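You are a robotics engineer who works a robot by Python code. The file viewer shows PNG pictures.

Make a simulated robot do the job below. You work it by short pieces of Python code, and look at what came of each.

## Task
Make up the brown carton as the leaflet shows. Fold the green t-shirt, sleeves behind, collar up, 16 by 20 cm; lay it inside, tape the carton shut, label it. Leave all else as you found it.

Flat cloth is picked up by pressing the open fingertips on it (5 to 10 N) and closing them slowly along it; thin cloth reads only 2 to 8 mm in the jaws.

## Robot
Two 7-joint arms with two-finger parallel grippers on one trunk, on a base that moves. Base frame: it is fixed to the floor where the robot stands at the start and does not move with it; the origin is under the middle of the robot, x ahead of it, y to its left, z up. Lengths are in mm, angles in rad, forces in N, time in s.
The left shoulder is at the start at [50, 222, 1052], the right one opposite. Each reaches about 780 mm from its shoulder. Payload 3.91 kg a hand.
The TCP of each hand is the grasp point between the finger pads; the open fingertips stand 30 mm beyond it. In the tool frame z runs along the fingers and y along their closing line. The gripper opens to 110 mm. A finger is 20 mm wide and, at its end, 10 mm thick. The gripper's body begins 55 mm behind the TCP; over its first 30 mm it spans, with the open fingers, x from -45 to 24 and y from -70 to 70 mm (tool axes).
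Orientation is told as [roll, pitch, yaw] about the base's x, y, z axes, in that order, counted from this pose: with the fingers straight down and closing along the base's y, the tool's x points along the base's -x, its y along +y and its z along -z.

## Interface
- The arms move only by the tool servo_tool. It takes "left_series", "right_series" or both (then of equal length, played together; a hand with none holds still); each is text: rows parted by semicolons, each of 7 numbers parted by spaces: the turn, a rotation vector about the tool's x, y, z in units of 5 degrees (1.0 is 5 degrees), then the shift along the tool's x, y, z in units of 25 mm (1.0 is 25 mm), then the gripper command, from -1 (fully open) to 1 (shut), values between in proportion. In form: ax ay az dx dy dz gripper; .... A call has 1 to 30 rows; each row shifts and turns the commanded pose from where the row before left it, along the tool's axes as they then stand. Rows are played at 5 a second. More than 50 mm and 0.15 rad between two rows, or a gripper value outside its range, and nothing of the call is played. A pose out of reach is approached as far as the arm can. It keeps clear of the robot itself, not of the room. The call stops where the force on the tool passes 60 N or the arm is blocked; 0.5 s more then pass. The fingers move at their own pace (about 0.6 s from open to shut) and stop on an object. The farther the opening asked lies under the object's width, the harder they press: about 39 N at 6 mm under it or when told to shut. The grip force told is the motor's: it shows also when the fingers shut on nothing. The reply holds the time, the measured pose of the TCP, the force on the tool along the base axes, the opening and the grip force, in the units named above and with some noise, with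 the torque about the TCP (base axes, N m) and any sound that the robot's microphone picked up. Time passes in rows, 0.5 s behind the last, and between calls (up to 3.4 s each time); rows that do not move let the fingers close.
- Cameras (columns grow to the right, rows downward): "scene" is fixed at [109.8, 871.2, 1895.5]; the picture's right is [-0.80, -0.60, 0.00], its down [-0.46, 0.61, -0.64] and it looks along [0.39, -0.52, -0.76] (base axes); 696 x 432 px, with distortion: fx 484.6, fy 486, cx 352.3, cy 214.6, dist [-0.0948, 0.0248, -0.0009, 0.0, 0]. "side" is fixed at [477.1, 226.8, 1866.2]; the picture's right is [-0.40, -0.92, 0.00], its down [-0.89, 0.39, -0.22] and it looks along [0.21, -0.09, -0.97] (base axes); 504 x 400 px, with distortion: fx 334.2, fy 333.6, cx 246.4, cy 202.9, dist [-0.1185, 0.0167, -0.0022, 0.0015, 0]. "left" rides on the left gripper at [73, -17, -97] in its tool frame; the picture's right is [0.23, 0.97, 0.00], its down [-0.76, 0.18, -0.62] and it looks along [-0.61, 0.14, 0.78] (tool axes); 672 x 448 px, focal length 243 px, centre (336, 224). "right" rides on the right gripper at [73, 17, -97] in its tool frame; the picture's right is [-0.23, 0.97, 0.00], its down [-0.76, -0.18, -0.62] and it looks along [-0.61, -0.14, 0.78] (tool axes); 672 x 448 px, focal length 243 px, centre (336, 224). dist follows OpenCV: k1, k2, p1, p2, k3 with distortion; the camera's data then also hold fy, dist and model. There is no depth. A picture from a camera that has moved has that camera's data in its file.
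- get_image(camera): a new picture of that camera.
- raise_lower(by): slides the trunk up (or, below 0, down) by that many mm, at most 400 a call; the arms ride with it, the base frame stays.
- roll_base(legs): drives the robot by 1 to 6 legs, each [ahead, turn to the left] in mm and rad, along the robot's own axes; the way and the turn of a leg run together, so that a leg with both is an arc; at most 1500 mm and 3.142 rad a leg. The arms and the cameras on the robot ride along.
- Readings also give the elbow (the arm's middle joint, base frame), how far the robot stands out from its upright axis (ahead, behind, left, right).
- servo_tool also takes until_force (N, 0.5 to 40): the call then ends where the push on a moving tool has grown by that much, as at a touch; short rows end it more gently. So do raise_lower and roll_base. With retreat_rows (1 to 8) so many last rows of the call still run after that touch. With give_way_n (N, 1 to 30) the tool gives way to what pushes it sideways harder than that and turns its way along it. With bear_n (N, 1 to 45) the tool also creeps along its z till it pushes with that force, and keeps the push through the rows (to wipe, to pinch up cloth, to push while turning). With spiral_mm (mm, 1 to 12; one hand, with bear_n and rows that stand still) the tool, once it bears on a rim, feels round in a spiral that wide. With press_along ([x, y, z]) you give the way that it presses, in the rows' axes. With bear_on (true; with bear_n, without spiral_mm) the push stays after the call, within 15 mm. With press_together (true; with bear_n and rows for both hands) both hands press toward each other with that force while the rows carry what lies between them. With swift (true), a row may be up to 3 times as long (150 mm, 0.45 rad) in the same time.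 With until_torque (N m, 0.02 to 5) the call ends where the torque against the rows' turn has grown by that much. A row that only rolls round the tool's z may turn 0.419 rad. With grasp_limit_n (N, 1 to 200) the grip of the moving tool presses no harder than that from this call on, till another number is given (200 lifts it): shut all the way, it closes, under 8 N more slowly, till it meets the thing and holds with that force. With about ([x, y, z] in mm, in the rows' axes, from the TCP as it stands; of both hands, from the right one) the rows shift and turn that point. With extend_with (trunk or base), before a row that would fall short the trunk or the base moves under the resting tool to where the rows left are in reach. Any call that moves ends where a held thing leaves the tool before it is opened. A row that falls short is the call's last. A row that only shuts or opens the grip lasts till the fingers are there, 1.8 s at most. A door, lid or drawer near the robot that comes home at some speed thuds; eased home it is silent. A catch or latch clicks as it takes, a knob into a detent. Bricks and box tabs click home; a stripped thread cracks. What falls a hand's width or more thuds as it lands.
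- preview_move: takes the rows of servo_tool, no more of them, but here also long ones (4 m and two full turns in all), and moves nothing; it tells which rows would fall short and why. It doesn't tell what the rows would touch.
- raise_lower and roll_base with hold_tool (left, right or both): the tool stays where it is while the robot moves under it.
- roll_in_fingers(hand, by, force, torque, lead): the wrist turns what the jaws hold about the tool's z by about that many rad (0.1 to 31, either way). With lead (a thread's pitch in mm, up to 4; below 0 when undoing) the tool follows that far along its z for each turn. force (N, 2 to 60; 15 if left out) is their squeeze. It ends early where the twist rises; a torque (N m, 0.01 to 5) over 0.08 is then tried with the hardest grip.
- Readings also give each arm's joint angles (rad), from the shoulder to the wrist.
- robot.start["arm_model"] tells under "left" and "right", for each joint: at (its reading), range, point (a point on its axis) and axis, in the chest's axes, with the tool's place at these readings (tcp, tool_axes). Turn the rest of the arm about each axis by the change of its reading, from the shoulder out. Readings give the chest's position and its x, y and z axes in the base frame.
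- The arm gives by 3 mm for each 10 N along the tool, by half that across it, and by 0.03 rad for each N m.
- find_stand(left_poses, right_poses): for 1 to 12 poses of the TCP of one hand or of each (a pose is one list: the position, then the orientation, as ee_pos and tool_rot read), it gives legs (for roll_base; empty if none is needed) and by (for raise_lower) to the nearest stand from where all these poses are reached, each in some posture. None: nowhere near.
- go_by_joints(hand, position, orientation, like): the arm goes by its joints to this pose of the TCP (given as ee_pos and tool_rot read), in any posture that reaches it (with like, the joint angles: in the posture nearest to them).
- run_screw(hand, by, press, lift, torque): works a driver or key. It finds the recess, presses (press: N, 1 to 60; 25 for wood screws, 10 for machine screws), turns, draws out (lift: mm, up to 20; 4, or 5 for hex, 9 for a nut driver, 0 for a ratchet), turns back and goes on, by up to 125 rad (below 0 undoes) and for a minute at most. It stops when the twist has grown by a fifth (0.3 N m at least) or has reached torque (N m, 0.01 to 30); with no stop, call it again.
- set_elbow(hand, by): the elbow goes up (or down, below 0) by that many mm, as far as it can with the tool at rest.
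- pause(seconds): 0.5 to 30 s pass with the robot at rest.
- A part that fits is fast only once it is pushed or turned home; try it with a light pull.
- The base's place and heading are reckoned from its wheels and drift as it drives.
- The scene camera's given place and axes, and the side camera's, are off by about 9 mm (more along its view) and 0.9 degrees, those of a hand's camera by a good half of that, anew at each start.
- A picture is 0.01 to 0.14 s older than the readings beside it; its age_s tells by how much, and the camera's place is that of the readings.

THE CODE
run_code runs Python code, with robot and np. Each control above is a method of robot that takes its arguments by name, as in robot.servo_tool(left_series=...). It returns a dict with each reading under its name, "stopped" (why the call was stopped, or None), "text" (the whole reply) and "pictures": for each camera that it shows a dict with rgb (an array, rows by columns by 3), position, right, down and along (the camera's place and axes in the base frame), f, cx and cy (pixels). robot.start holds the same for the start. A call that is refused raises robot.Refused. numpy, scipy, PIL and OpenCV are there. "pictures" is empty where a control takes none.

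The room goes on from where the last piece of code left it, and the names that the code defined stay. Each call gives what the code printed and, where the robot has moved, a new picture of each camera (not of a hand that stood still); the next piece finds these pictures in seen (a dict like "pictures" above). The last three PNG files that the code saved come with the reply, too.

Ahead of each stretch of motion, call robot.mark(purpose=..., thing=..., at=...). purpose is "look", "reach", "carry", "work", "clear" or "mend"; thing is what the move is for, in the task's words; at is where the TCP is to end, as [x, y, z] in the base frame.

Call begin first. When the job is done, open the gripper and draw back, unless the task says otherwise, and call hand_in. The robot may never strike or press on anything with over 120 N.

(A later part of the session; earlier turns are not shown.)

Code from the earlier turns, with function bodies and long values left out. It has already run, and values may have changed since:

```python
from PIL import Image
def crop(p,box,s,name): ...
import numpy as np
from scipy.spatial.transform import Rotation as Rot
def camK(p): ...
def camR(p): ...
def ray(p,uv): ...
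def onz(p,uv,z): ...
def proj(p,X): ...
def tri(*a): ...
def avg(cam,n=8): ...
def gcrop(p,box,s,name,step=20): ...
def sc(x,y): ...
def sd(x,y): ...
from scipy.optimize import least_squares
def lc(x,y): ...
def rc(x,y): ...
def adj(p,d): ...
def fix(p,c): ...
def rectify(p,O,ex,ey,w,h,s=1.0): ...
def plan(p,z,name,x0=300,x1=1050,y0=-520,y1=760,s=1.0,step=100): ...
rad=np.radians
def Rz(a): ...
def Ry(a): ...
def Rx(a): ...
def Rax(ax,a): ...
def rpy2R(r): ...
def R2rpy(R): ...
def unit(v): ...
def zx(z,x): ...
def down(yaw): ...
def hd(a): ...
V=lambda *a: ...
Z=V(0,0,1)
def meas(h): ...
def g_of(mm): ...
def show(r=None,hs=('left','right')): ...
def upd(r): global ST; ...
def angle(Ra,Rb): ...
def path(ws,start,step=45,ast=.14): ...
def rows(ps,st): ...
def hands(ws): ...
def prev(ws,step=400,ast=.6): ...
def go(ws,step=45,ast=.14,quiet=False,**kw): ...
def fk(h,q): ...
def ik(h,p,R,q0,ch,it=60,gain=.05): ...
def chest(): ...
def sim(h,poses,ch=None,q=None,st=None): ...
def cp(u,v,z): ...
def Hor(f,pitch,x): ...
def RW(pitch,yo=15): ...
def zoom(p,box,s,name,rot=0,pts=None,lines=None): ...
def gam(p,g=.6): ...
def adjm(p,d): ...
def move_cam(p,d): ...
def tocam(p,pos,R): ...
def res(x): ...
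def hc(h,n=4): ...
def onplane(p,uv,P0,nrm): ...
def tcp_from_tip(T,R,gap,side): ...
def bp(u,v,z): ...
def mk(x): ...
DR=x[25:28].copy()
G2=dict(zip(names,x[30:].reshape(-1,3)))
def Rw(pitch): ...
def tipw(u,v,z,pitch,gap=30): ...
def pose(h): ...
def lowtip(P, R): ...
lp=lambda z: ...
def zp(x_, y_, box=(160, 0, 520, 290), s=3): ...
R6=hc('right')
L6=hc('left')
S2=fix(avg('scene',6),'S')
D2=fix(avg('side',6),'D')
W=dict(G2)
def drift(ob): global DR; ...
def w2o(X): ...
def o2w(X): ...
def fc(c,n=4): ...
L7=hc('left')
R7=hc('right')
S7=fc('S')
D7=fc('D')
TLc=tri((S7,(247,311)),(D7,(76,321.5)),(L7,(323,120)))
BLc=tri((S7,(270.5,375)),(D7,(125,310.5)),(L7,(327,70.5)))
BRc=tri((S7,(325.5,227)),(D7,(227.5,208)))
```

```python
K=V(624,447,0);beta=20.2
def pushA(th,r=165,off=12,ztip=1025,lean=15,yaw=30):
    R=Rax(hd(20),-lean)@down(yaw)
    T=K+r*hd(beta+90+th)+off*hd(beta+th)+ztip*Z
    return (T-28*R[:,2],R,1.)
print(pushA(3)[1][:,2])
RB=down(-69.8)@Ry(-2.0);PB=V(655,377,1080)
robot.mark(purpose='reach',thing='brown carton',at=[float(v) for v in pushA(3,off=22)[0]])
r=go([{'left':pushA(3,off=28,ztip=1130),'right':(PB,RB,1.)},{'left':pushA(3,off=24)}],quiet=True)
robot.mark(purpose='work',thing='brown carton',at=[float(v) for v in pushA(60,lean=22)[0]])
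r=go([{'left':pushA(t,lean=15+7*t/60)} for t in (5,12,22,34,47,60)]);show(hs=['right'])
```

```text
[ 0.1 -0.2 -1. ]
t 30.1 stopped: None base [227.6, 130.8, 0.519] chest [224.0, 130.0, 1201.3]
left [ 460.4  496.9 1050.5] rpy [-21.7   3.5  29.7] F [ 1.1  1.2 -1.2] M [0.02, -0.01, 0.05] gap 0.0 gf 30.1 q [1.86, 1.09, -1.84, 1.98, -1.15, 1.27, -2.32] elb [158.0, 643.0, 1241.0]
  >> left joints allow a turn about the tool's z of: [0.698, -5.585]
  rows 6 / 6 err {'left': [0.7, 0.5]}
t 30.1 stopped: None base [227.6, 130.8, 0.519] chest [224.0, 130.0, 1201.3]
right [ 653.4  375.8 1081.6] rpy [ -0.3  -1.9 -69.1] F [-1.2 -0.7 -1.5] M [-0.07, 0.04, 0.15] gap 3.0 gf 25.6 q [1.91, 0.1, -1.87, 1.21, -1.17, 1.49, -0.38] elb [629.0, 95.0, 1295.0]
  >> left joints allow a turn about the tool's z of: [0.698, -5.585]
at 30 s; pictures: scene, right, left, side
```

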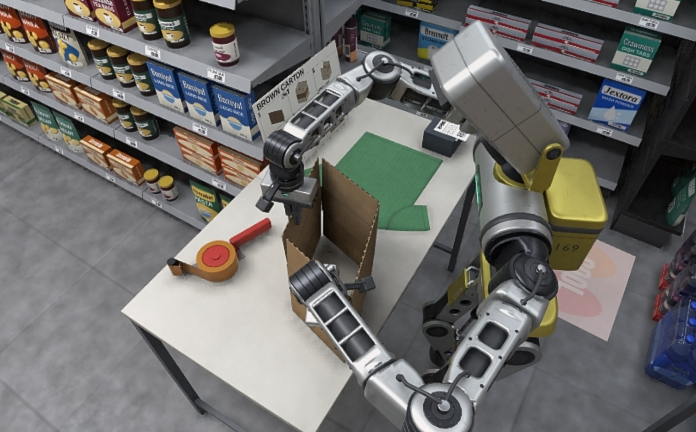

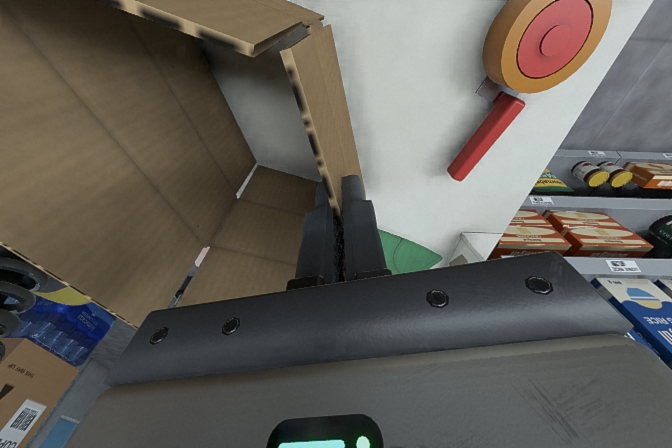

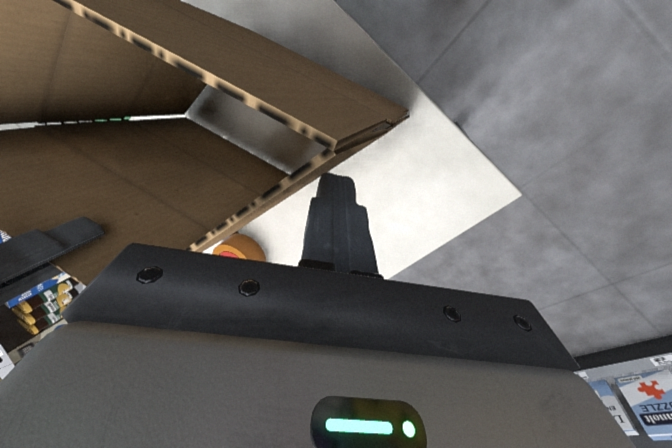

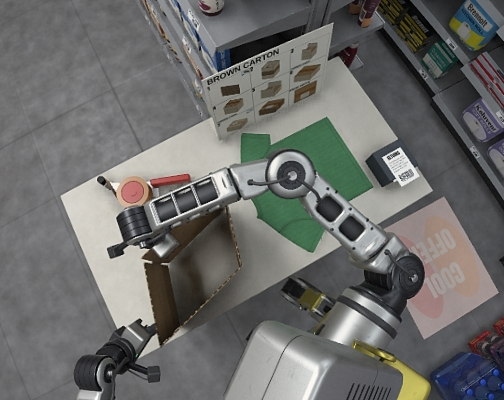

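```python
robot.mark(purpose='work',thing='brown carton',at=[float(v) for v in pushA(105,lean=25)[0]])
r=go([{'left':pushA(t,lean=24)} for t in (72,84,96,106)]);show(hs=['right'])
Sa=fc('S',2);Da=fc('D',2)
```

```text
t 31.3 stopped: None base [227.6, 130.8, 0.519] chest [223.8, 129.9, 1201.9]
left [ 479.1  369.4 1050.4] rpy [-23.4   4.1  29.2] F [-1.2  2.4 -1.3] M [-0.28, -0.03, 0.24] gap 0.0 gf 29.8 q [1.87, 0.81, -1.83, 2.15, -1.22, 1.06, -1.9] elb [236.0, 628.0, 1262.0]
  >> left joints allow a turn about the tool's z of: [1.047, -5.411]
  rows 4 / 4 err {'left': [1.0, 0.3]}
t 31.3 stopped: None base [227.6, 130.8, 0.519] chest [223.8, 129.9, 1201.9]
right [ 653.8  375.7 1081.3] rpy [  0.1  -1.9 -69.5] F [ 0.  -0.6 -2.2] M [-0.06, 0.04, 0.1] gap 3.0 gf 25.4 q [1.91, 0.1, -1.87, 1.21, -1.17, 1.49, -0.37] elb [629.0, 95.0, 1296.0]
  >> left joints allow a turn about the tool's z of: [1.047, -5.411]
at 31 s; pictures: scene, left, side
```

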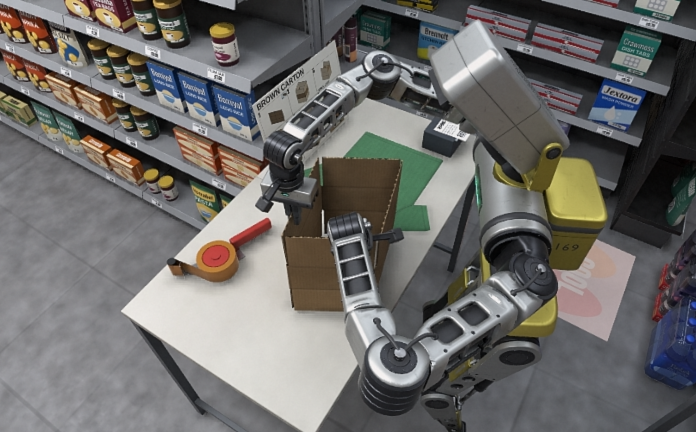

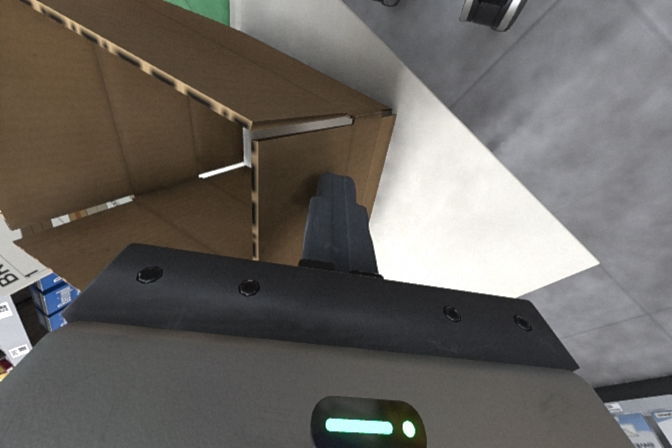

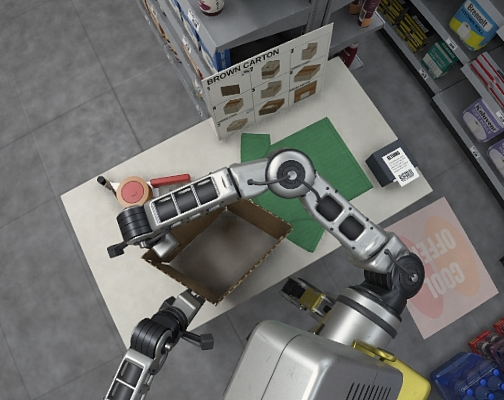

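```python
BL_,BW_,BH_,FLg,FSh=256.,196.5,102.,99.,96.5
def boxpts(P):
    """P: c (centre of the lower wall rim), yaw (deg, B's outward normal), th, tilt rx ry, flap angles (inward +) At.. Ab.."""
    th=P.get('th',90.);n=V(1,0,0);l=V(0,1,0);dA=hd(90+th)
    AB=l*BL_/2-dA*BW_/2;BC=AB-l*BL_;CD=BC+dA*BW_;DA=AB+dA*BW_
    walls={'A':(DA,AB,FSh),'B':(AB,BC,FLg),'C':(BC,CD,FSh),'D':(CD,DA,FLg)};o={}
    for k,v in dict(AB=AB,BC=BC,CD=CD,DA=DA).items(): o[k+'l']=v;o[k+'u']=v+BH_*Z
    for k,(a,b,f) in walls.items():
        e=unit(b-a);inn=np.cross(e,Z)
        for s,nm,z0 in((1,'t',BH_),(-1,'b',0)):
            an=rad(P.get(k+nm,0.));d=s*Z*np.cos(an)+inn*np.sin(an)
            o[k+nm+'0']=a+3.3*e+z0*Z+f*d;o[k+nm+'1']=b-3.3*e+z0*Z+f*d
            o[k+nm+'h0']=a+3.3*e+z0*Z;o[k+nm+'h1']=b-3.3*e+z0*Z
    R=Rz(P['yaw'])@Ry(P.get('ry',0))@Rx(P.get('rx',0));c=V(P['x'],P['y'],P['z'])
    return {k:R@v+c for k,v in o.items()}
def boxlines(P,which='tb'):
    o=boxpts(P);Ls=[[o[k+s] for k in('AB','BC','CD','DA','AB')] for s in 'lu']+[[o[k+'l'],o[k+'u']] for k in('AB','BC','CD','DA')]
    for k in 'ABCD':
        for s in which: Ls.append([o[k+s+'h0'],o[k+s+'0'],o[k+s+'1'],o[k+s+'h1']])
    return Ls
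def fitbox(P,ob,free,pri=None):
    sg=dict(x=50,y=50,z=3,yaw=20,th=20,rx=2,ry=2);sg.update(pri or {})
    def f(v):
        o=boxpts({**P,**dict(zip(free,v))})
        return np.concatenate([proj(p,o[k])[0]-uv for p,k,uv in ob]+[[(a-P.get(k,0))/sg.get(k,30) for k,a in zip(free,v)]])
    s=least_squares(f,[P.get(k,0.) for k in free],loss='soft_l1');Q={**P,**dict(zip(free,s.x))}
    print({k:round(float(v),1) for k,v in Q.items()});print('res',s.fun[:2*len(ob)].round(1));return Q
La=hc('left',2)
BX=dict(x=574,y=285,z=878,yaw=20,th=98)
BX=fitbox(BX,[(Da,'Dt0',(291,230)),(Da,'Dt1',(216,304)),(Da,'Bt0',(143,259)),(Da,'BCl',(236,204)) ,(Sa,'Ct1',(400,160)),(Sa,'Ct0',(322,157)),(Sa,'Ab1',(293,309)),(La,'Dt1',(251,123)),(La,'At0',(256,141)),(La,'DAu',(352,119)),(La,'CDu',(0,0))][:-1][:3]+[(Sa,'Ct1',(400,160)),(Sa,'Ct0',(322,157)),(Sa,'Ab1',(293,309)),(La,'Dt1',(251,123)),(La,'At0',(256,141)),(La,'DAu',(352,119)),(La,'BCu',(133,198))],['x','y','z','yaw','th','At','Bt','Ct','Dt','rx','ry'])
r=go([{'left':pushA(t,lean=24)} for t in (95,80)])
Sa=fc('S',2);Da=fc('D',2);La=hc('left',2)
zoom(gam(Da),(120,180,320,330),4,'a.png',lines=boxlines(BX,'t'))
```

```text
{'x': 591.5, 'y': 272.1, 'z': 884.3, 'yaw': 21.5, 'th': 103.6, 'At': 1.6, 'Bt': -0.9, 'Ct': -2.3, 'Dt': -1.1, 'rx': 0.9, 'ry': -2.3}
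res [-0.5 -0.8 -0.7  1.8 -0.2  0.2 -0.4  0.1  0.7  0.   1.7 -0.7  0.  -0.1  0.1 -0.2 -0.4  0.8  0.4 -0.4]
t 32.2 stopped: None base [227.6, 130.7, 0.519] chest [224.0, 129.7, 1202.5]
left [ 456.1  440.5 1050.7] rpy [-23.6   4.2  29.1] F [0.9 2.2 1. ] M [-0.11, 0.34, -0.12] gap 0.0 gf 29.8 q [1.87, 1.03, -1.84, 2.12, -1.16, 1.17, -2.16] elb [172.0, 642.0, 1247.0]
  >> left joints allow a turn about the tool's z of: [0.873, -5.411]
  rows 2 / 2 err {'left': [0.6, 0.2]}
at 32 s; pictures: scene, left, side, a.png
```

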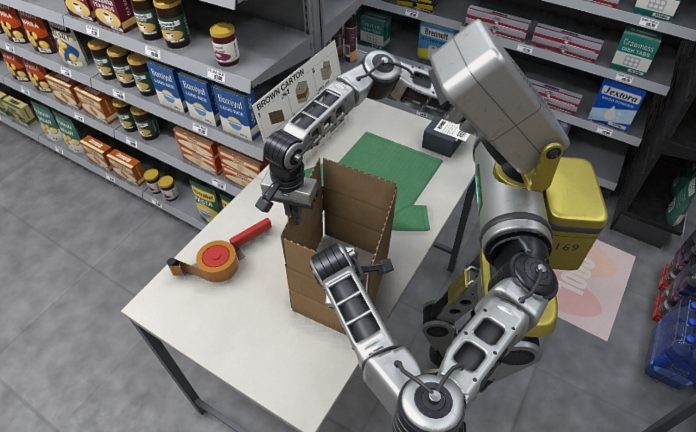

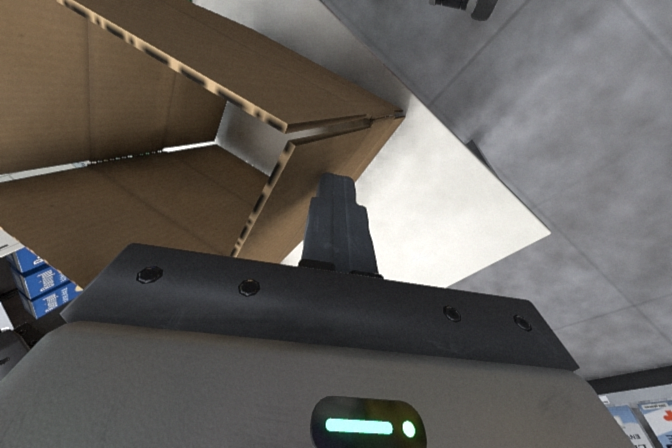

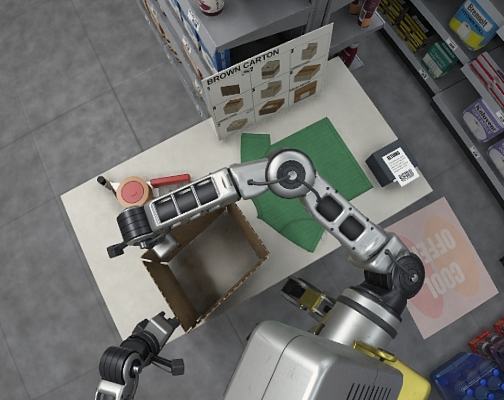

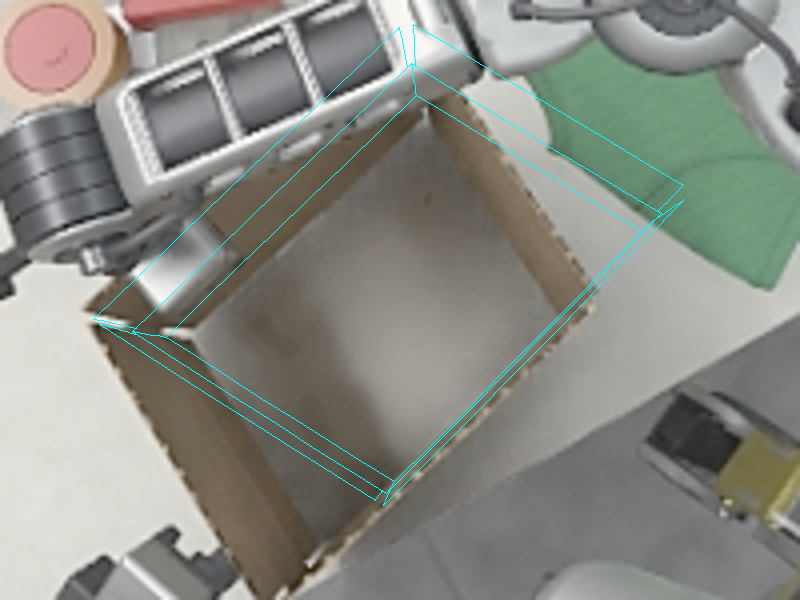

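```python
BX['th']=78
BX=fitbox(BX,[(Da,'Dt0',(268.5,257)),(Da,'Dt1',(186,333)),(Da,'Bt0',(141.5,257)),(Sa,'Ct1',(396,185)),(Sa,'Ct0',(322,158)),(Sa,'Ab1',(294,311)),(La,'Dt1',(285,129)),(La,'At0',(291,143)),(La,'DAu',(371,119)),(La,'CDu',(100,165))][:-1],['x','y','z','yaw','th','At','Bt','Ct','Dt','rx','ry'])
o=boxpts(BX);pl,Rl=meas('left')
nA=unit(np.cross(o['At1']-o['At0'],o['At0']-o['Ath0']));print(nA)
for y_,z_ in((-10,26),(-17,12)):
    for x_ in(-10,10): print(((pl+Rl@V(x_,y_,z_))-o['At0'])@nA)
zoom(gam(La),(180,60,440,280),4,'a.png',lines=boxlines(BX,'t'))
```

```text
{'x': 571.6, 'y': 310.9, 'z': 883.8, 'yaw': 20.1, 'th': 80.0, 'At': 0.4, 'Bt': -4.1, 'Ct': -0.6, 'Dt': -0.4, 'rx': 0.7, 'ry': -1.7}
res [-1.8 -0.2  1.7 -0.  -0.8  0.7 -0.2 -0.2  2.2  1.4  1.  -1.5 -0.1 -0.1  0.1 -0.1  0.   0.6]
[ 0.2 -1.  -0. ]
-8.773189981855676
-2.329455079896531
-8.733715519556249
-2.28998061759711
at 32 s; pictures: a.png
```

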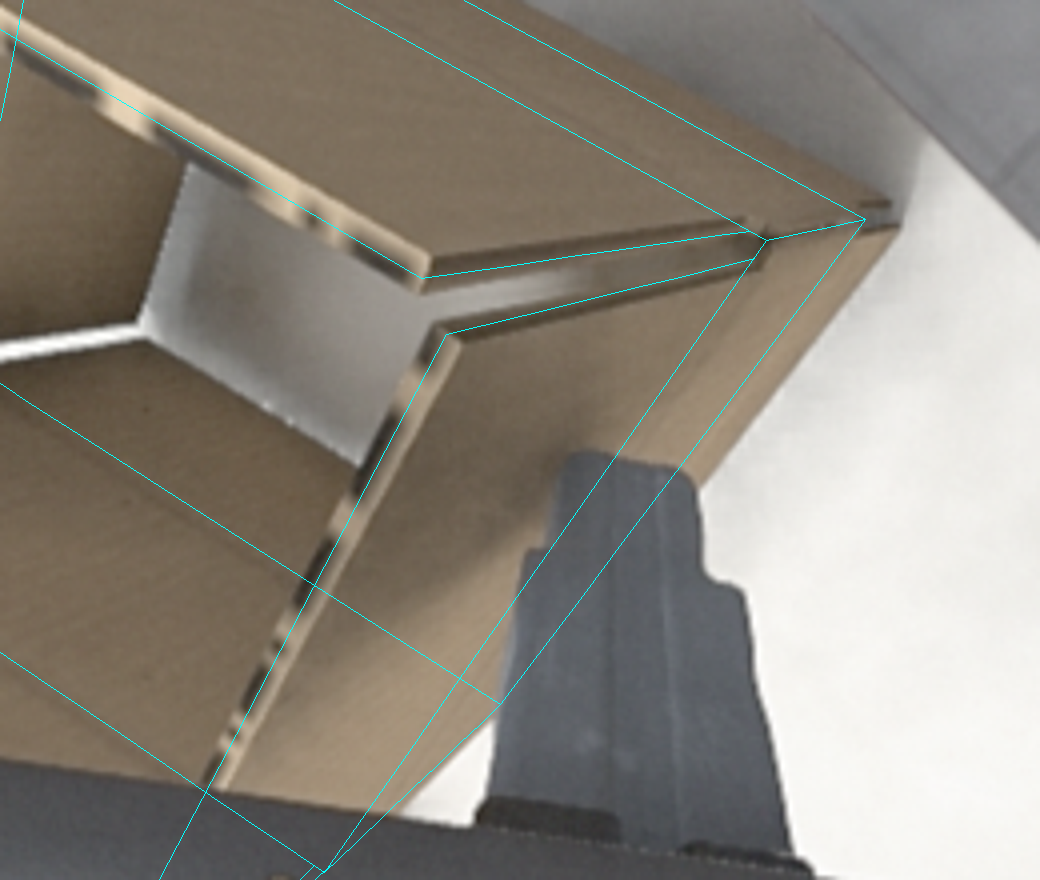

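```python
r=go([{'left':pushA(t,lean=24)} for t in (94,108,118,127)]+[{'left':pushA(127,lean=24),'n':3}]+[{'left':pushA(t,lean=24)} for t in (112,97,82)])
Sa=fc('S',2);Da=fc('D',2);La=hc('left',2)
gcrop(gam(Da),(120,180,320,350),4,'a.png',10)
```

```text
t 34.7 stopped: None base [227.6, 130.8, 0.519] chest [224.0, 129.7, 1202.7]
left [ 456.   434.8 1050.9] rpy [-24.2   4.1  29. ] F [-0.9  2.3  1.9] M [-0.21, -0.07, 0.13] gap 0.0 gf 30.8 q [1.85, 1.03, -1.82, 2.13, -1.17, 1.16, -2.14] elb [173.0, 642.0, 1245.0]
  >> left joints allow a turn about the tool's z of: [0.873, -5.411]
  rows 10 / 10 err {'left': [0.5, 0.5]}
at 35 s; pictures: scene, left, side, a.png
```

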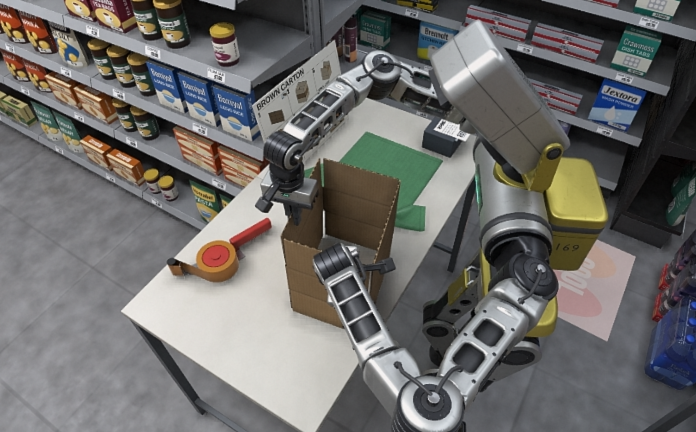

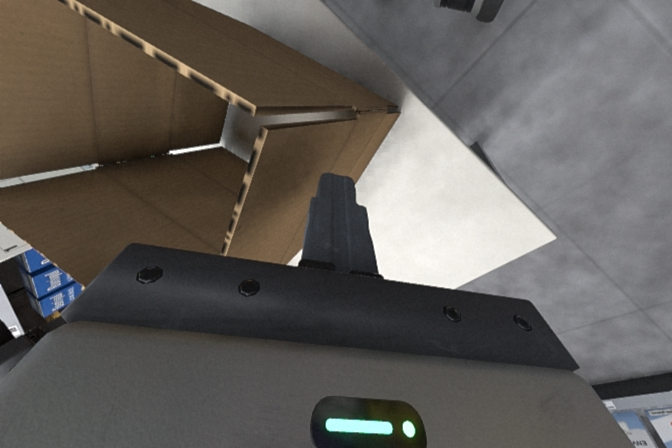

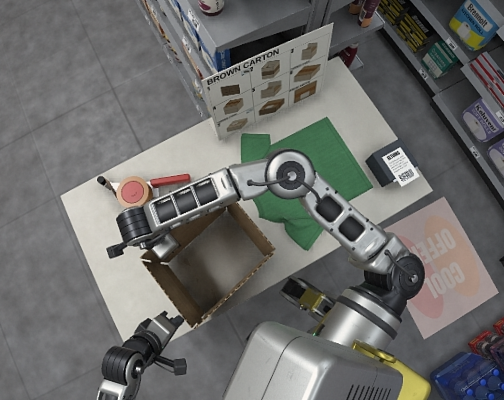

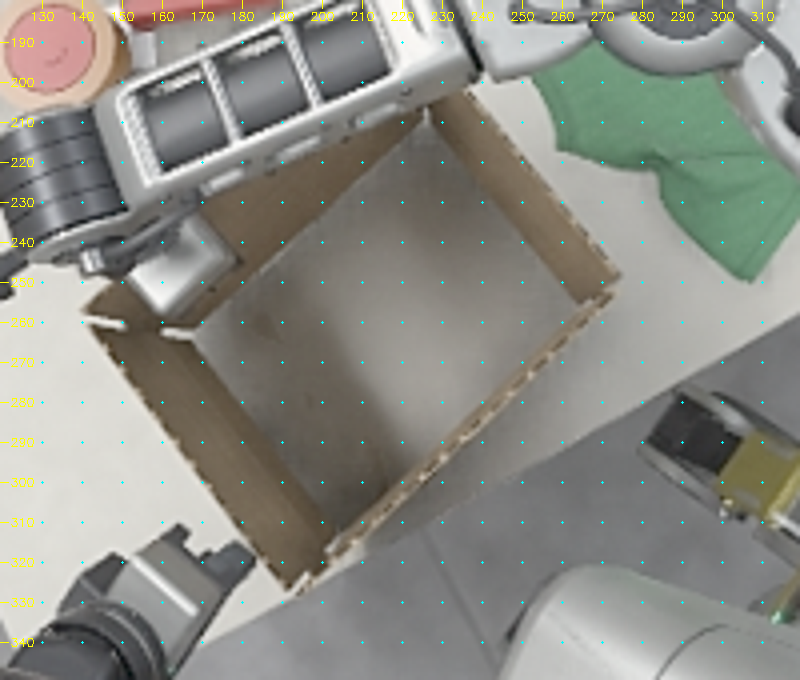

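```python
BX['th']=85
BX=fitbox(BX,[(Da,'Dt0',(272.5,252.5)),(Da,'Ct1',(274.5,248.5)),(Da,'Dt1',(194,328)),(Da,'At0',(191.5,326.5)),(Da,'Bt0',(141,257)),(Da,'At1',(142,260.5)),(Sa,'Ct1',(398.5,179)),(Sa,'Ct0',(323,159)),(Sa,'Ab1',(293,312)),(La,'Dt1',(254,110)),(La,'At0',(263.5,127.5)),(La,'DAu',(358,115))],['x','y','z','yaw','th','At','Bt','Ct','Dt','rx','ry','Ab'])
zoom(gam(Sa),(260,130,450,350),4,'a.png',lines=boxlines(BX))
plan(gam(Da),781,'b.png',400,1000,-350,250,1.5,50)
```

```text
{'x': 575.0, 'y': 306.4, 'z': 881.6, 'yaw': 20.2, 'th': 84.9, 'At': 0.0, 'Bt': -4.0, 'Ct': -4.2, 'Dt': -0.8, 'rx': 1.7, 'ry': -2.3, 'Ab': -2.4}
res [-0.2 -0.2 -0.3 -0.4  0.1  0.2  0.3  1.  -0.3  0.3  0.6  1.1 -0.2  1.1  1.9 -0.2 -0.5 -0.3  0.2  0.  -0.3  0.4 -0.3 -0.7]
at 35 s; pictures: a.png, b.png
```

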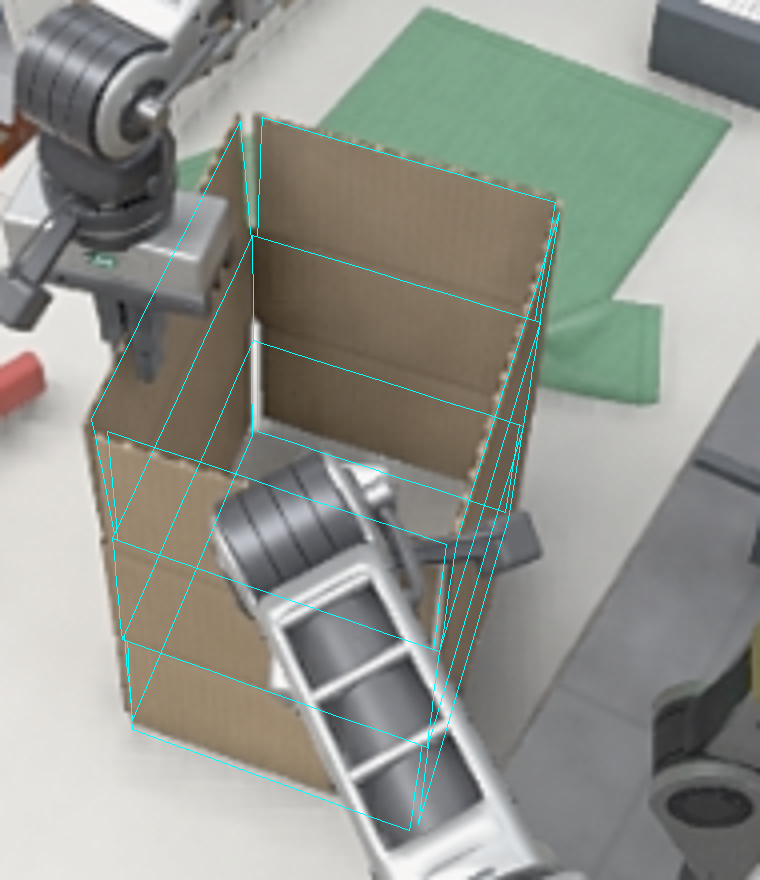

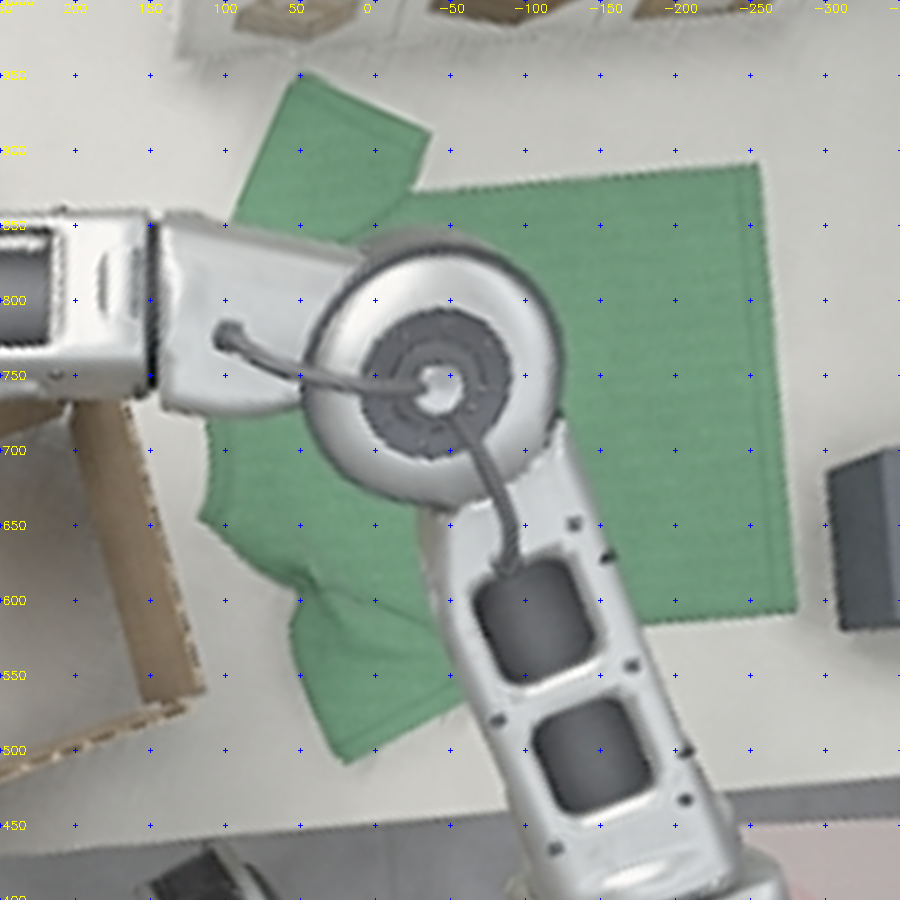

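```python
Ra=hc('right',6)
zoom(gam(L7,.7),(90,80,210,215),8,'a.png')
zoom(gam(L6,.7),(60,160,200,255),7,'b.png')
zoom(gam(S2,.7),(160,245,205,285),22,'c.png')
```

```text
at 35 s; pictures: a.png, b.png, c.png
```

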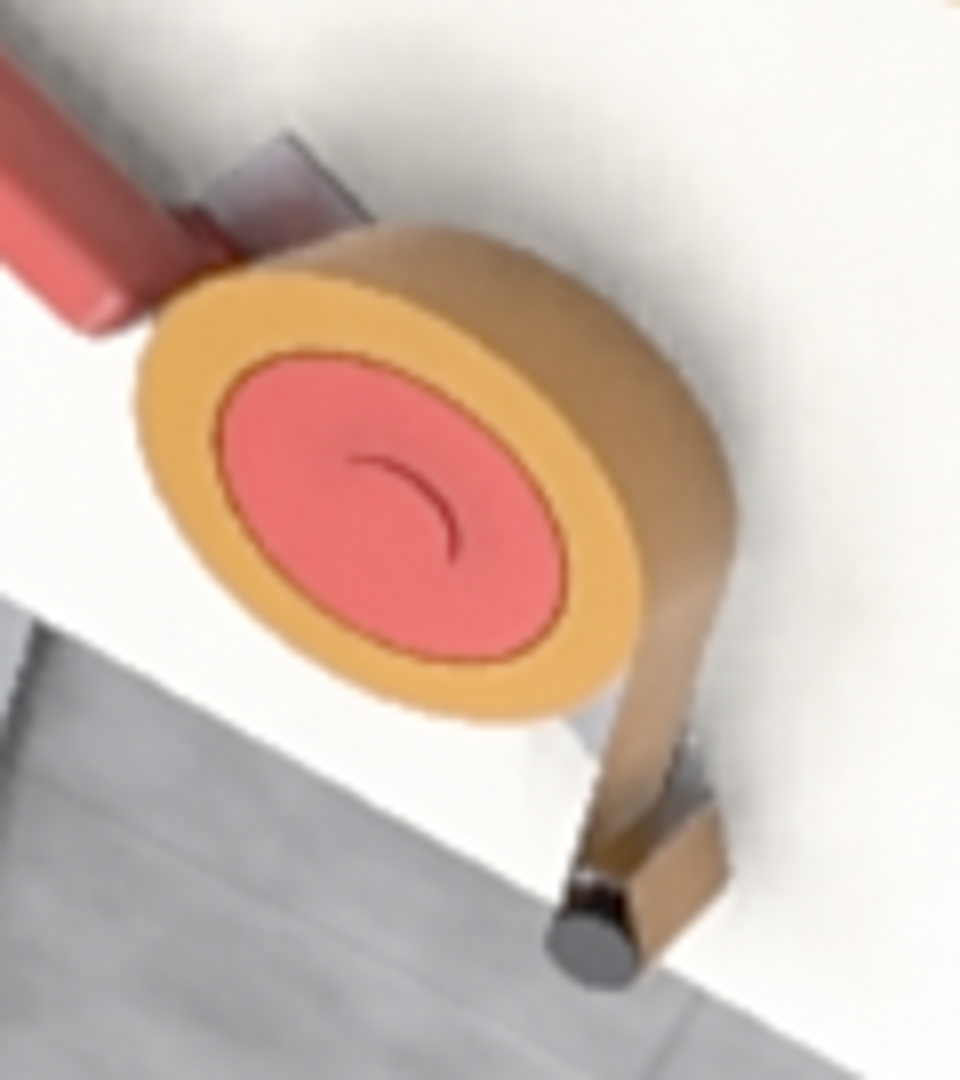

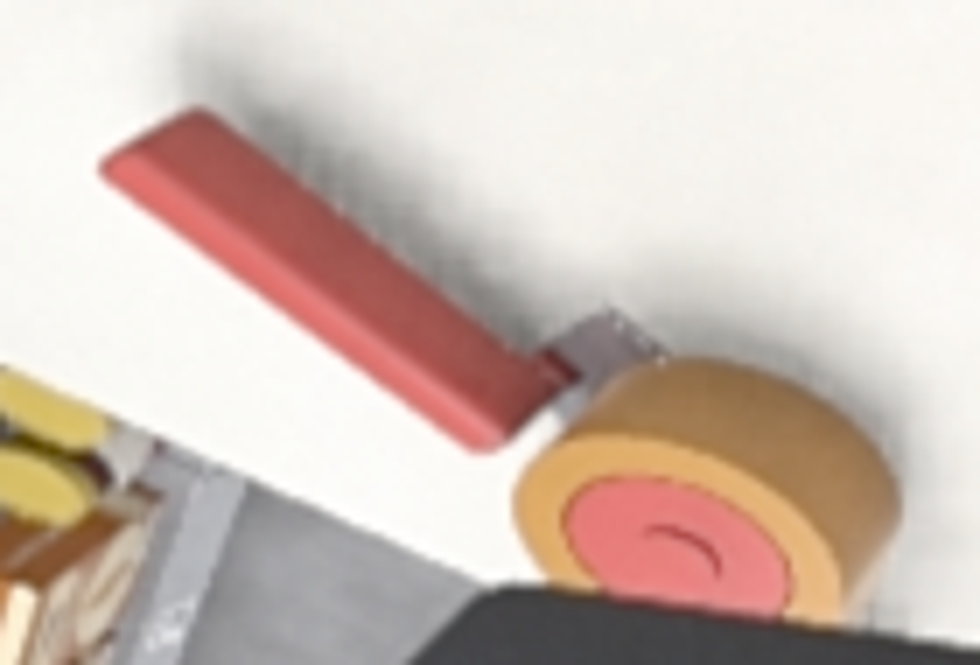

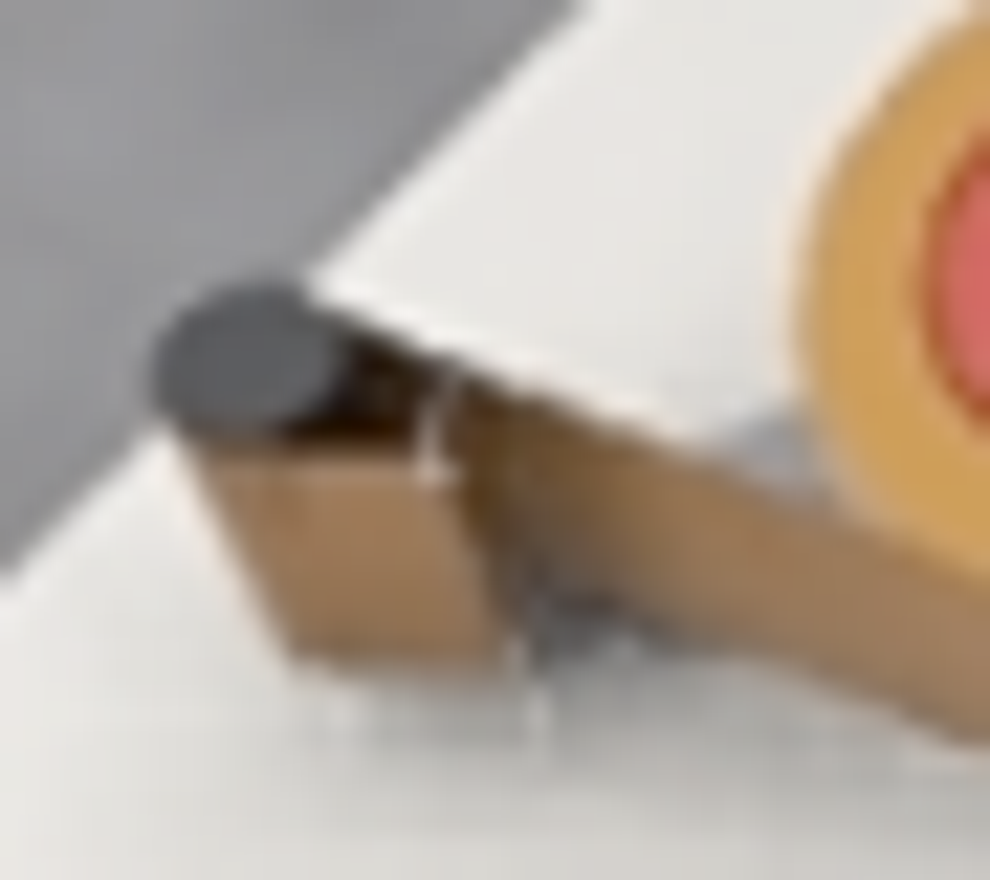

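```python
L7w=move_cam(L7,DR);R7w=move_cam(R7,DR);L6w=move_cam(L6,V(1.3,-1.1,0))
f=lambda x_,y_:(160+x_/22-.5,245+y_/22-.5)
g=lambda x_,y_:(90+x_/8-.5,80+y_/8-.5)
print('roller',tri((S2,f(250,360)),(L7w,g(593,952)),(D2,(85+143/9-.5,160+178/9-.5))))
print('bladetip',tri((S2,f(428,468)),(L7w,g(610,880))))
print('bladeroot',tri((S2,f(455,375)),(L7w,g(575,880))))
print('tail bottom',tri((S2,f(510,665)),(L7w,g(712,805))))
ims=[plan(gam(p,.8),z,None,820,1010,400,600,3,20) for p,z in((S2,835),(L7w,835),(D2,835),(S2,783))]
Image.fromarray(np.vstack([np.hstack(ims[:2]),np.hstack(ims[2:])])).save('a.png')
ims=[plan(gam(p,.8),z,None,820,940,250,450,3,20) for p,z in((S2,824),(L7w,824),(D2,824),(R7w,824))]
Image.fromarray(np.vstack([np.hstack(ims[:2]),np.hstack(ims[2:])])).save('b.png')
```

```text
roller (array([970.5, 547.6, 833.2]), [0.9, 1.8, 1.0])
bladetip (array([939.1, 544. , 837.2]), [2.1, 2.1])
bladeroot (array([934.4, 538.4, 851.1]), [0.4, 0.4])
tail bottom (array([937.7, 546.5, 794.9]), [0.3, 0.3])
at 35 s; pictures: a.png, b.png
```

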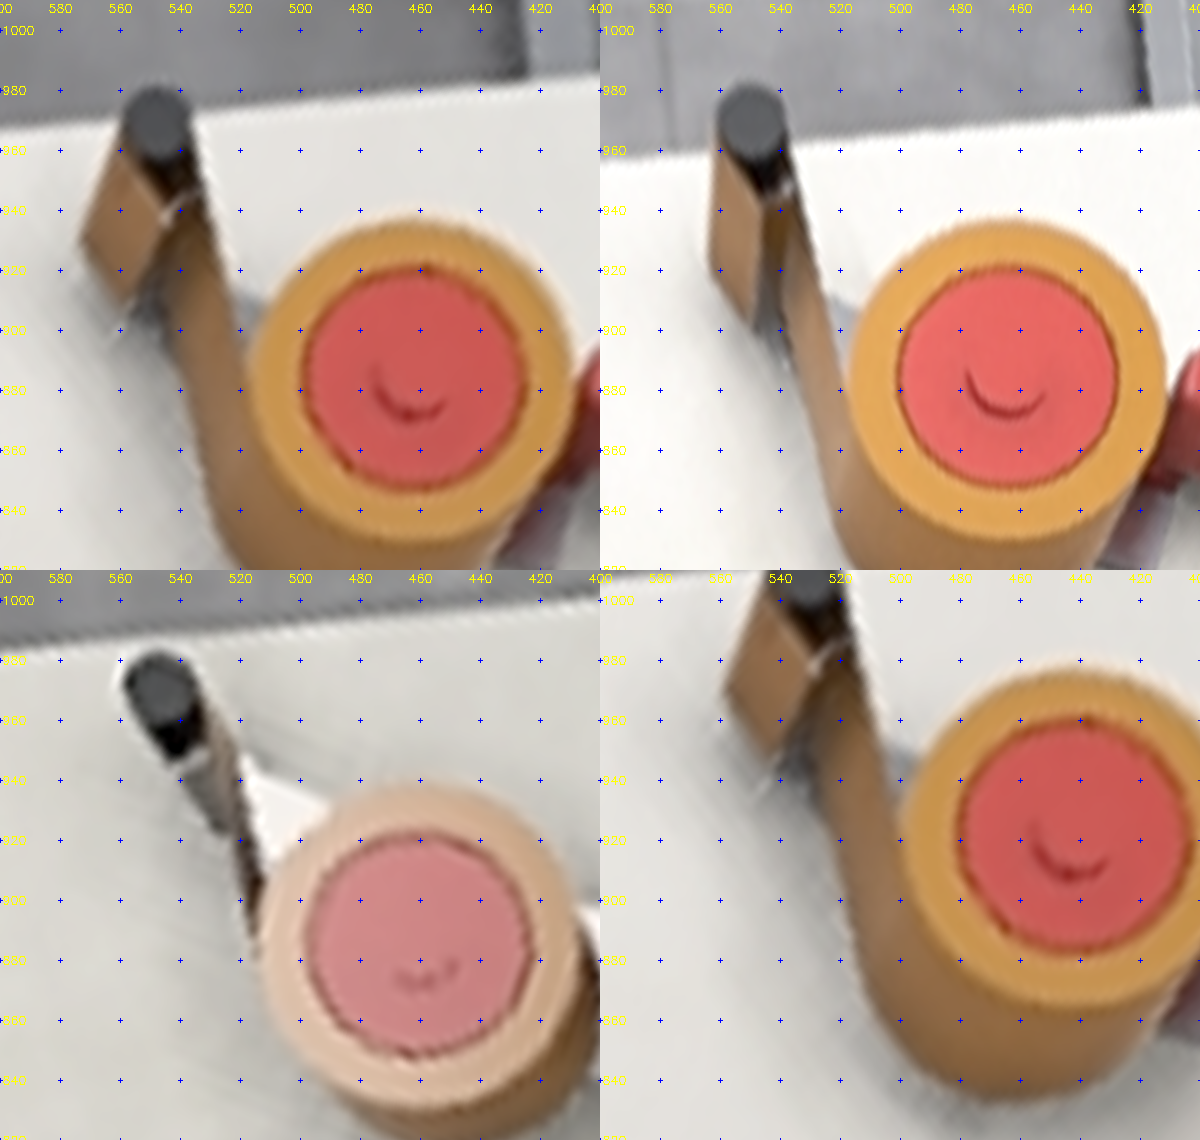

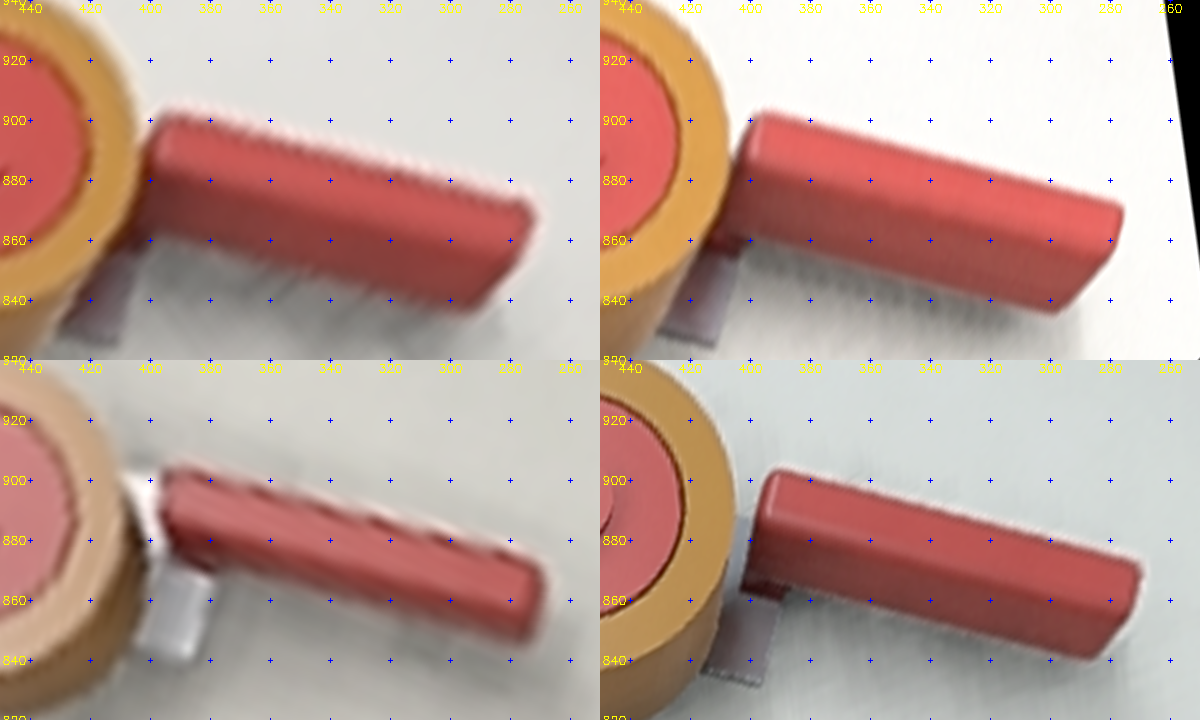

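```python
def handR(n_out,lean,xdir):
    """hand pointing down, wrist leaning toward n_out by lean degrees"""
    n_out=unit(n_out);return zx(-Z*np.cos(rad(lean))-n_out*np.sin(rad(lean)),xdir)
def tipat(T,R,g=1.): return (np.array(T)-28*R[:,2],R,g)
RB2=Rz(-10)@RB;PB2=V(670,382,1081)
c=V(670,382,0)+Rz(-10)@V(575-654,306-376,0);print(c)
l=hd(100);n=hd(10)
robot.mark(purpose='carry',thing='brown carton',at=[float(v) for v in PB2])
r=go([{'left':(V(470,490,1060),Rax(hd(20),-26)@down(50),1.),'right':(V(660,379,1083),Rz(-3)@RB,1.)},{'left':tipat(c+l*165+1055*Z,handR(l,28,-l)),'right':(PB2,RB2,1.)},{'right':(PB2-2*Z,RB2,1.)}],quiet=True)
robot.mark(purpose='clear',thing='brown carton',at=[670,382,1135])
ws=[{'right':(PB2-2*Z,RB2,g_of(36)),'n':2,'gnow':1},{'right':(PB2+V(0,-5,55),RB2,g_of(36))}]
r=go(ws,quiet=True)
robot.mark(purpose='reach',thing='brown carton',at=[float(v) for v in c-l*165+1080*Z])
r=go([{'right':tipat(c-l*160+1125*Z,handR(-l,24,l))},{'right':tipat(c-l*165+1055*Z,handR(-l,28,l))}]);show(hs=['left'])
Sa=fc('S',2);Da=fc('D',2);La=hc('left',2);Ra=hc('right',2)
gcrop(gam(Da),(110,170,310,340),4,'a.png',10)
```

```text
[580.  326.8   0. ]
t 40.8 stopped: None base [227.6, 130.8, 0.519] chest [223.8, 129.8, 1201.4]
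right [ 610.4  150.6 1079. ] rpy [  0.2  28.1 -80. ] F [-0.6 -1.3 -1.2] M [0.14, -0.09, -0.15] gap 0.0 gf 30.1 q [2.01, 1.26, -1.87, 2.32, -1.3, 1.09, -0.19] elb [606.0, -226.0, 1243.0]
  >> right joints allow a turn about the tool's z of: [3.142, -2.793]
  rows 8 / 8 err {'right': [1.2, 0.2]}
t 40.8 stopped: None base [227.6, 130.8, 0.519] chest [223.8, 129.8, 1201.4]
left [ 549.3  501.7 1079.2] rpy [-0.1 27.7 99.9] F [ 0.3  3.9 -0.1] M [-0.46, -0.02, -0.02] gap 0.0 gf 30.1 q [1.91, 0.76, -1.92, 1.52, -0.86, 1.32, -1.3] elb [248.0, 622.0, 1271.0]
  >> right joints allow a turn about the tool's z of: [3.142, -2.793]
at 41 s; pictures: scene, right, left, side, a.png
```

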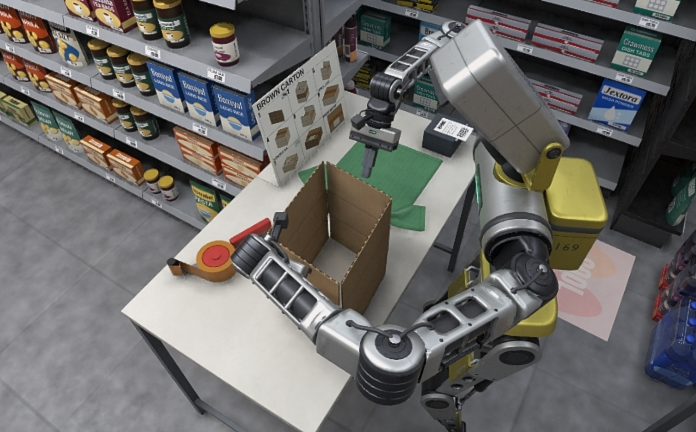

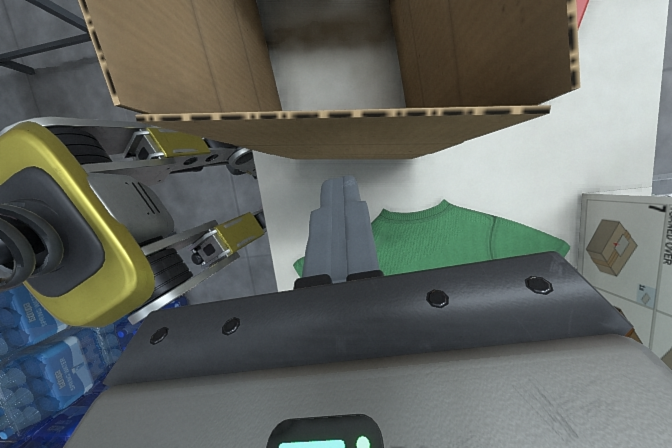

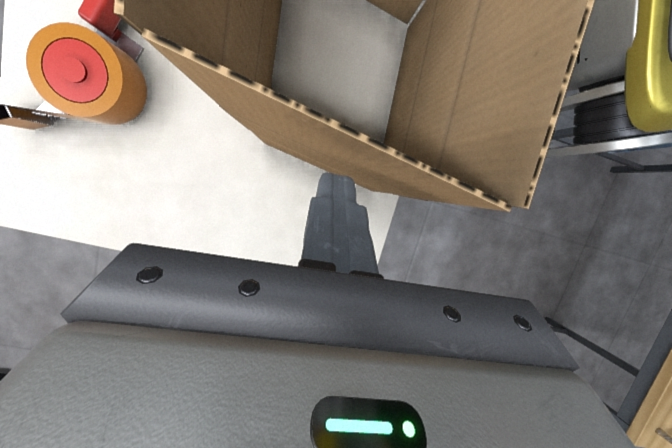

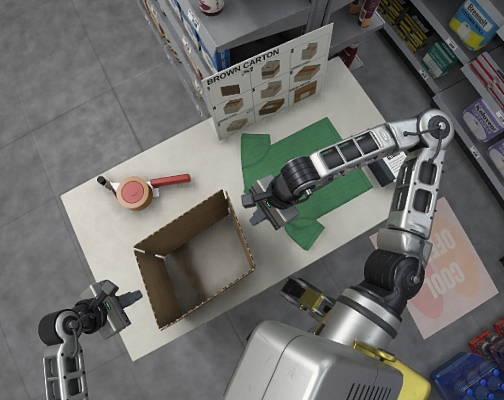

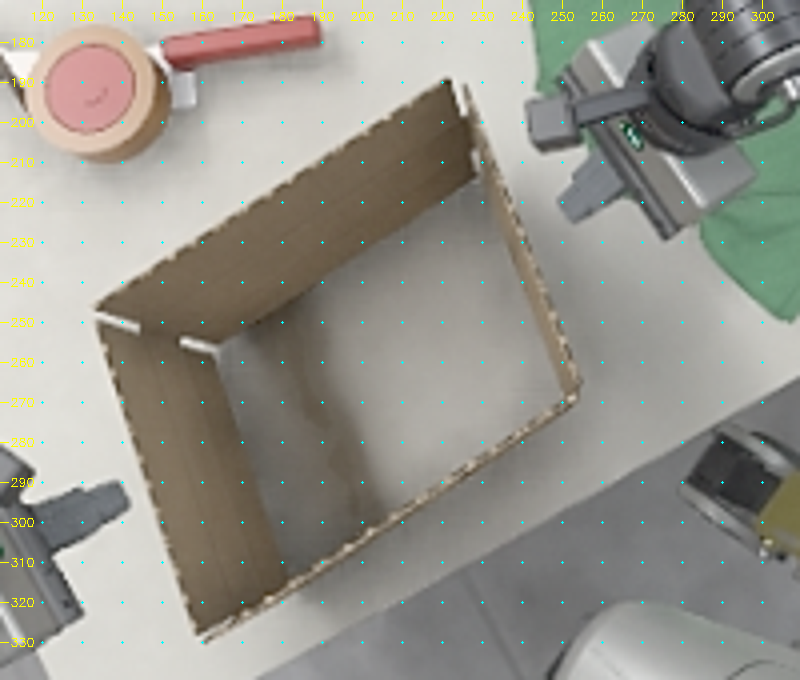

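```python
BX.update(x=580,y=327,yaw=10,th=84,rx=0,ry=0)
ob=[(Da,'Dt0',(253.5,269)),(Da,'Ct1',(254.5,265)),(Da,'Dt1',(160,329.5)),(Da,'At0',(158,327)),(Da,'Bt0',(133,246)),(Da,'At1',(133.5,249.5)),(Da,'Bt1',(221.5,189)),(Da,'Ct0',(226,190.5)),
(Sa,'Ct1',(391.5,197)),(Sa,'Ct0',(328,163.5)),(Sa,'Dt1',(341,285)),
(La,'At0',(511,208)),(La,'Dt1',(527,207)),(La,'At1',(143,36)),(La,'Bt0',(119,13)),(Ra,'Ct1',(136,118)),(Ra,'Ct0',(549,110)),(Ra,'Dt0',(117,105)),(Ra,'Bt1',(575,89))]
BX=fitbox(BX,ob,['x','y','z','yaw','th','At','Bt','Ct','Dt','rx','ry'],dict(rx=.5,ry=.5))
zoom(gam(Sa),(260,130,450,350),4,'a.png',lines=boxlines(BX))
```

```text
{'x': 577.8, 'y': 331.0, 'z': 880.7, 'yaw': 10.6, 'th': 77.3, 'At': -1.3, 'Bt': -2.9, 'Ct': -3.5, 'Dt': -1.7, 'rx': -0.3, 'ry': 0.9, 'Ab': -2.4}
res [-1.2 -1.3  0.1 -1.3  1.7 -0.3  0.7  0.8  0.7  0.3 -0.1  1.  -1.1  0.2 -0.5  0.2 -0.8 -2.6 -0.6 -2.8  1.8 -3.9 -1.4  0.4  0.1 -4.7  0.4 -0.5  0.1 -3.1  1.
  0.3 -2.8 -0.7 -0.6 -6.5 -0.4 -8.8]
at 41 s; pictures: a.png
```

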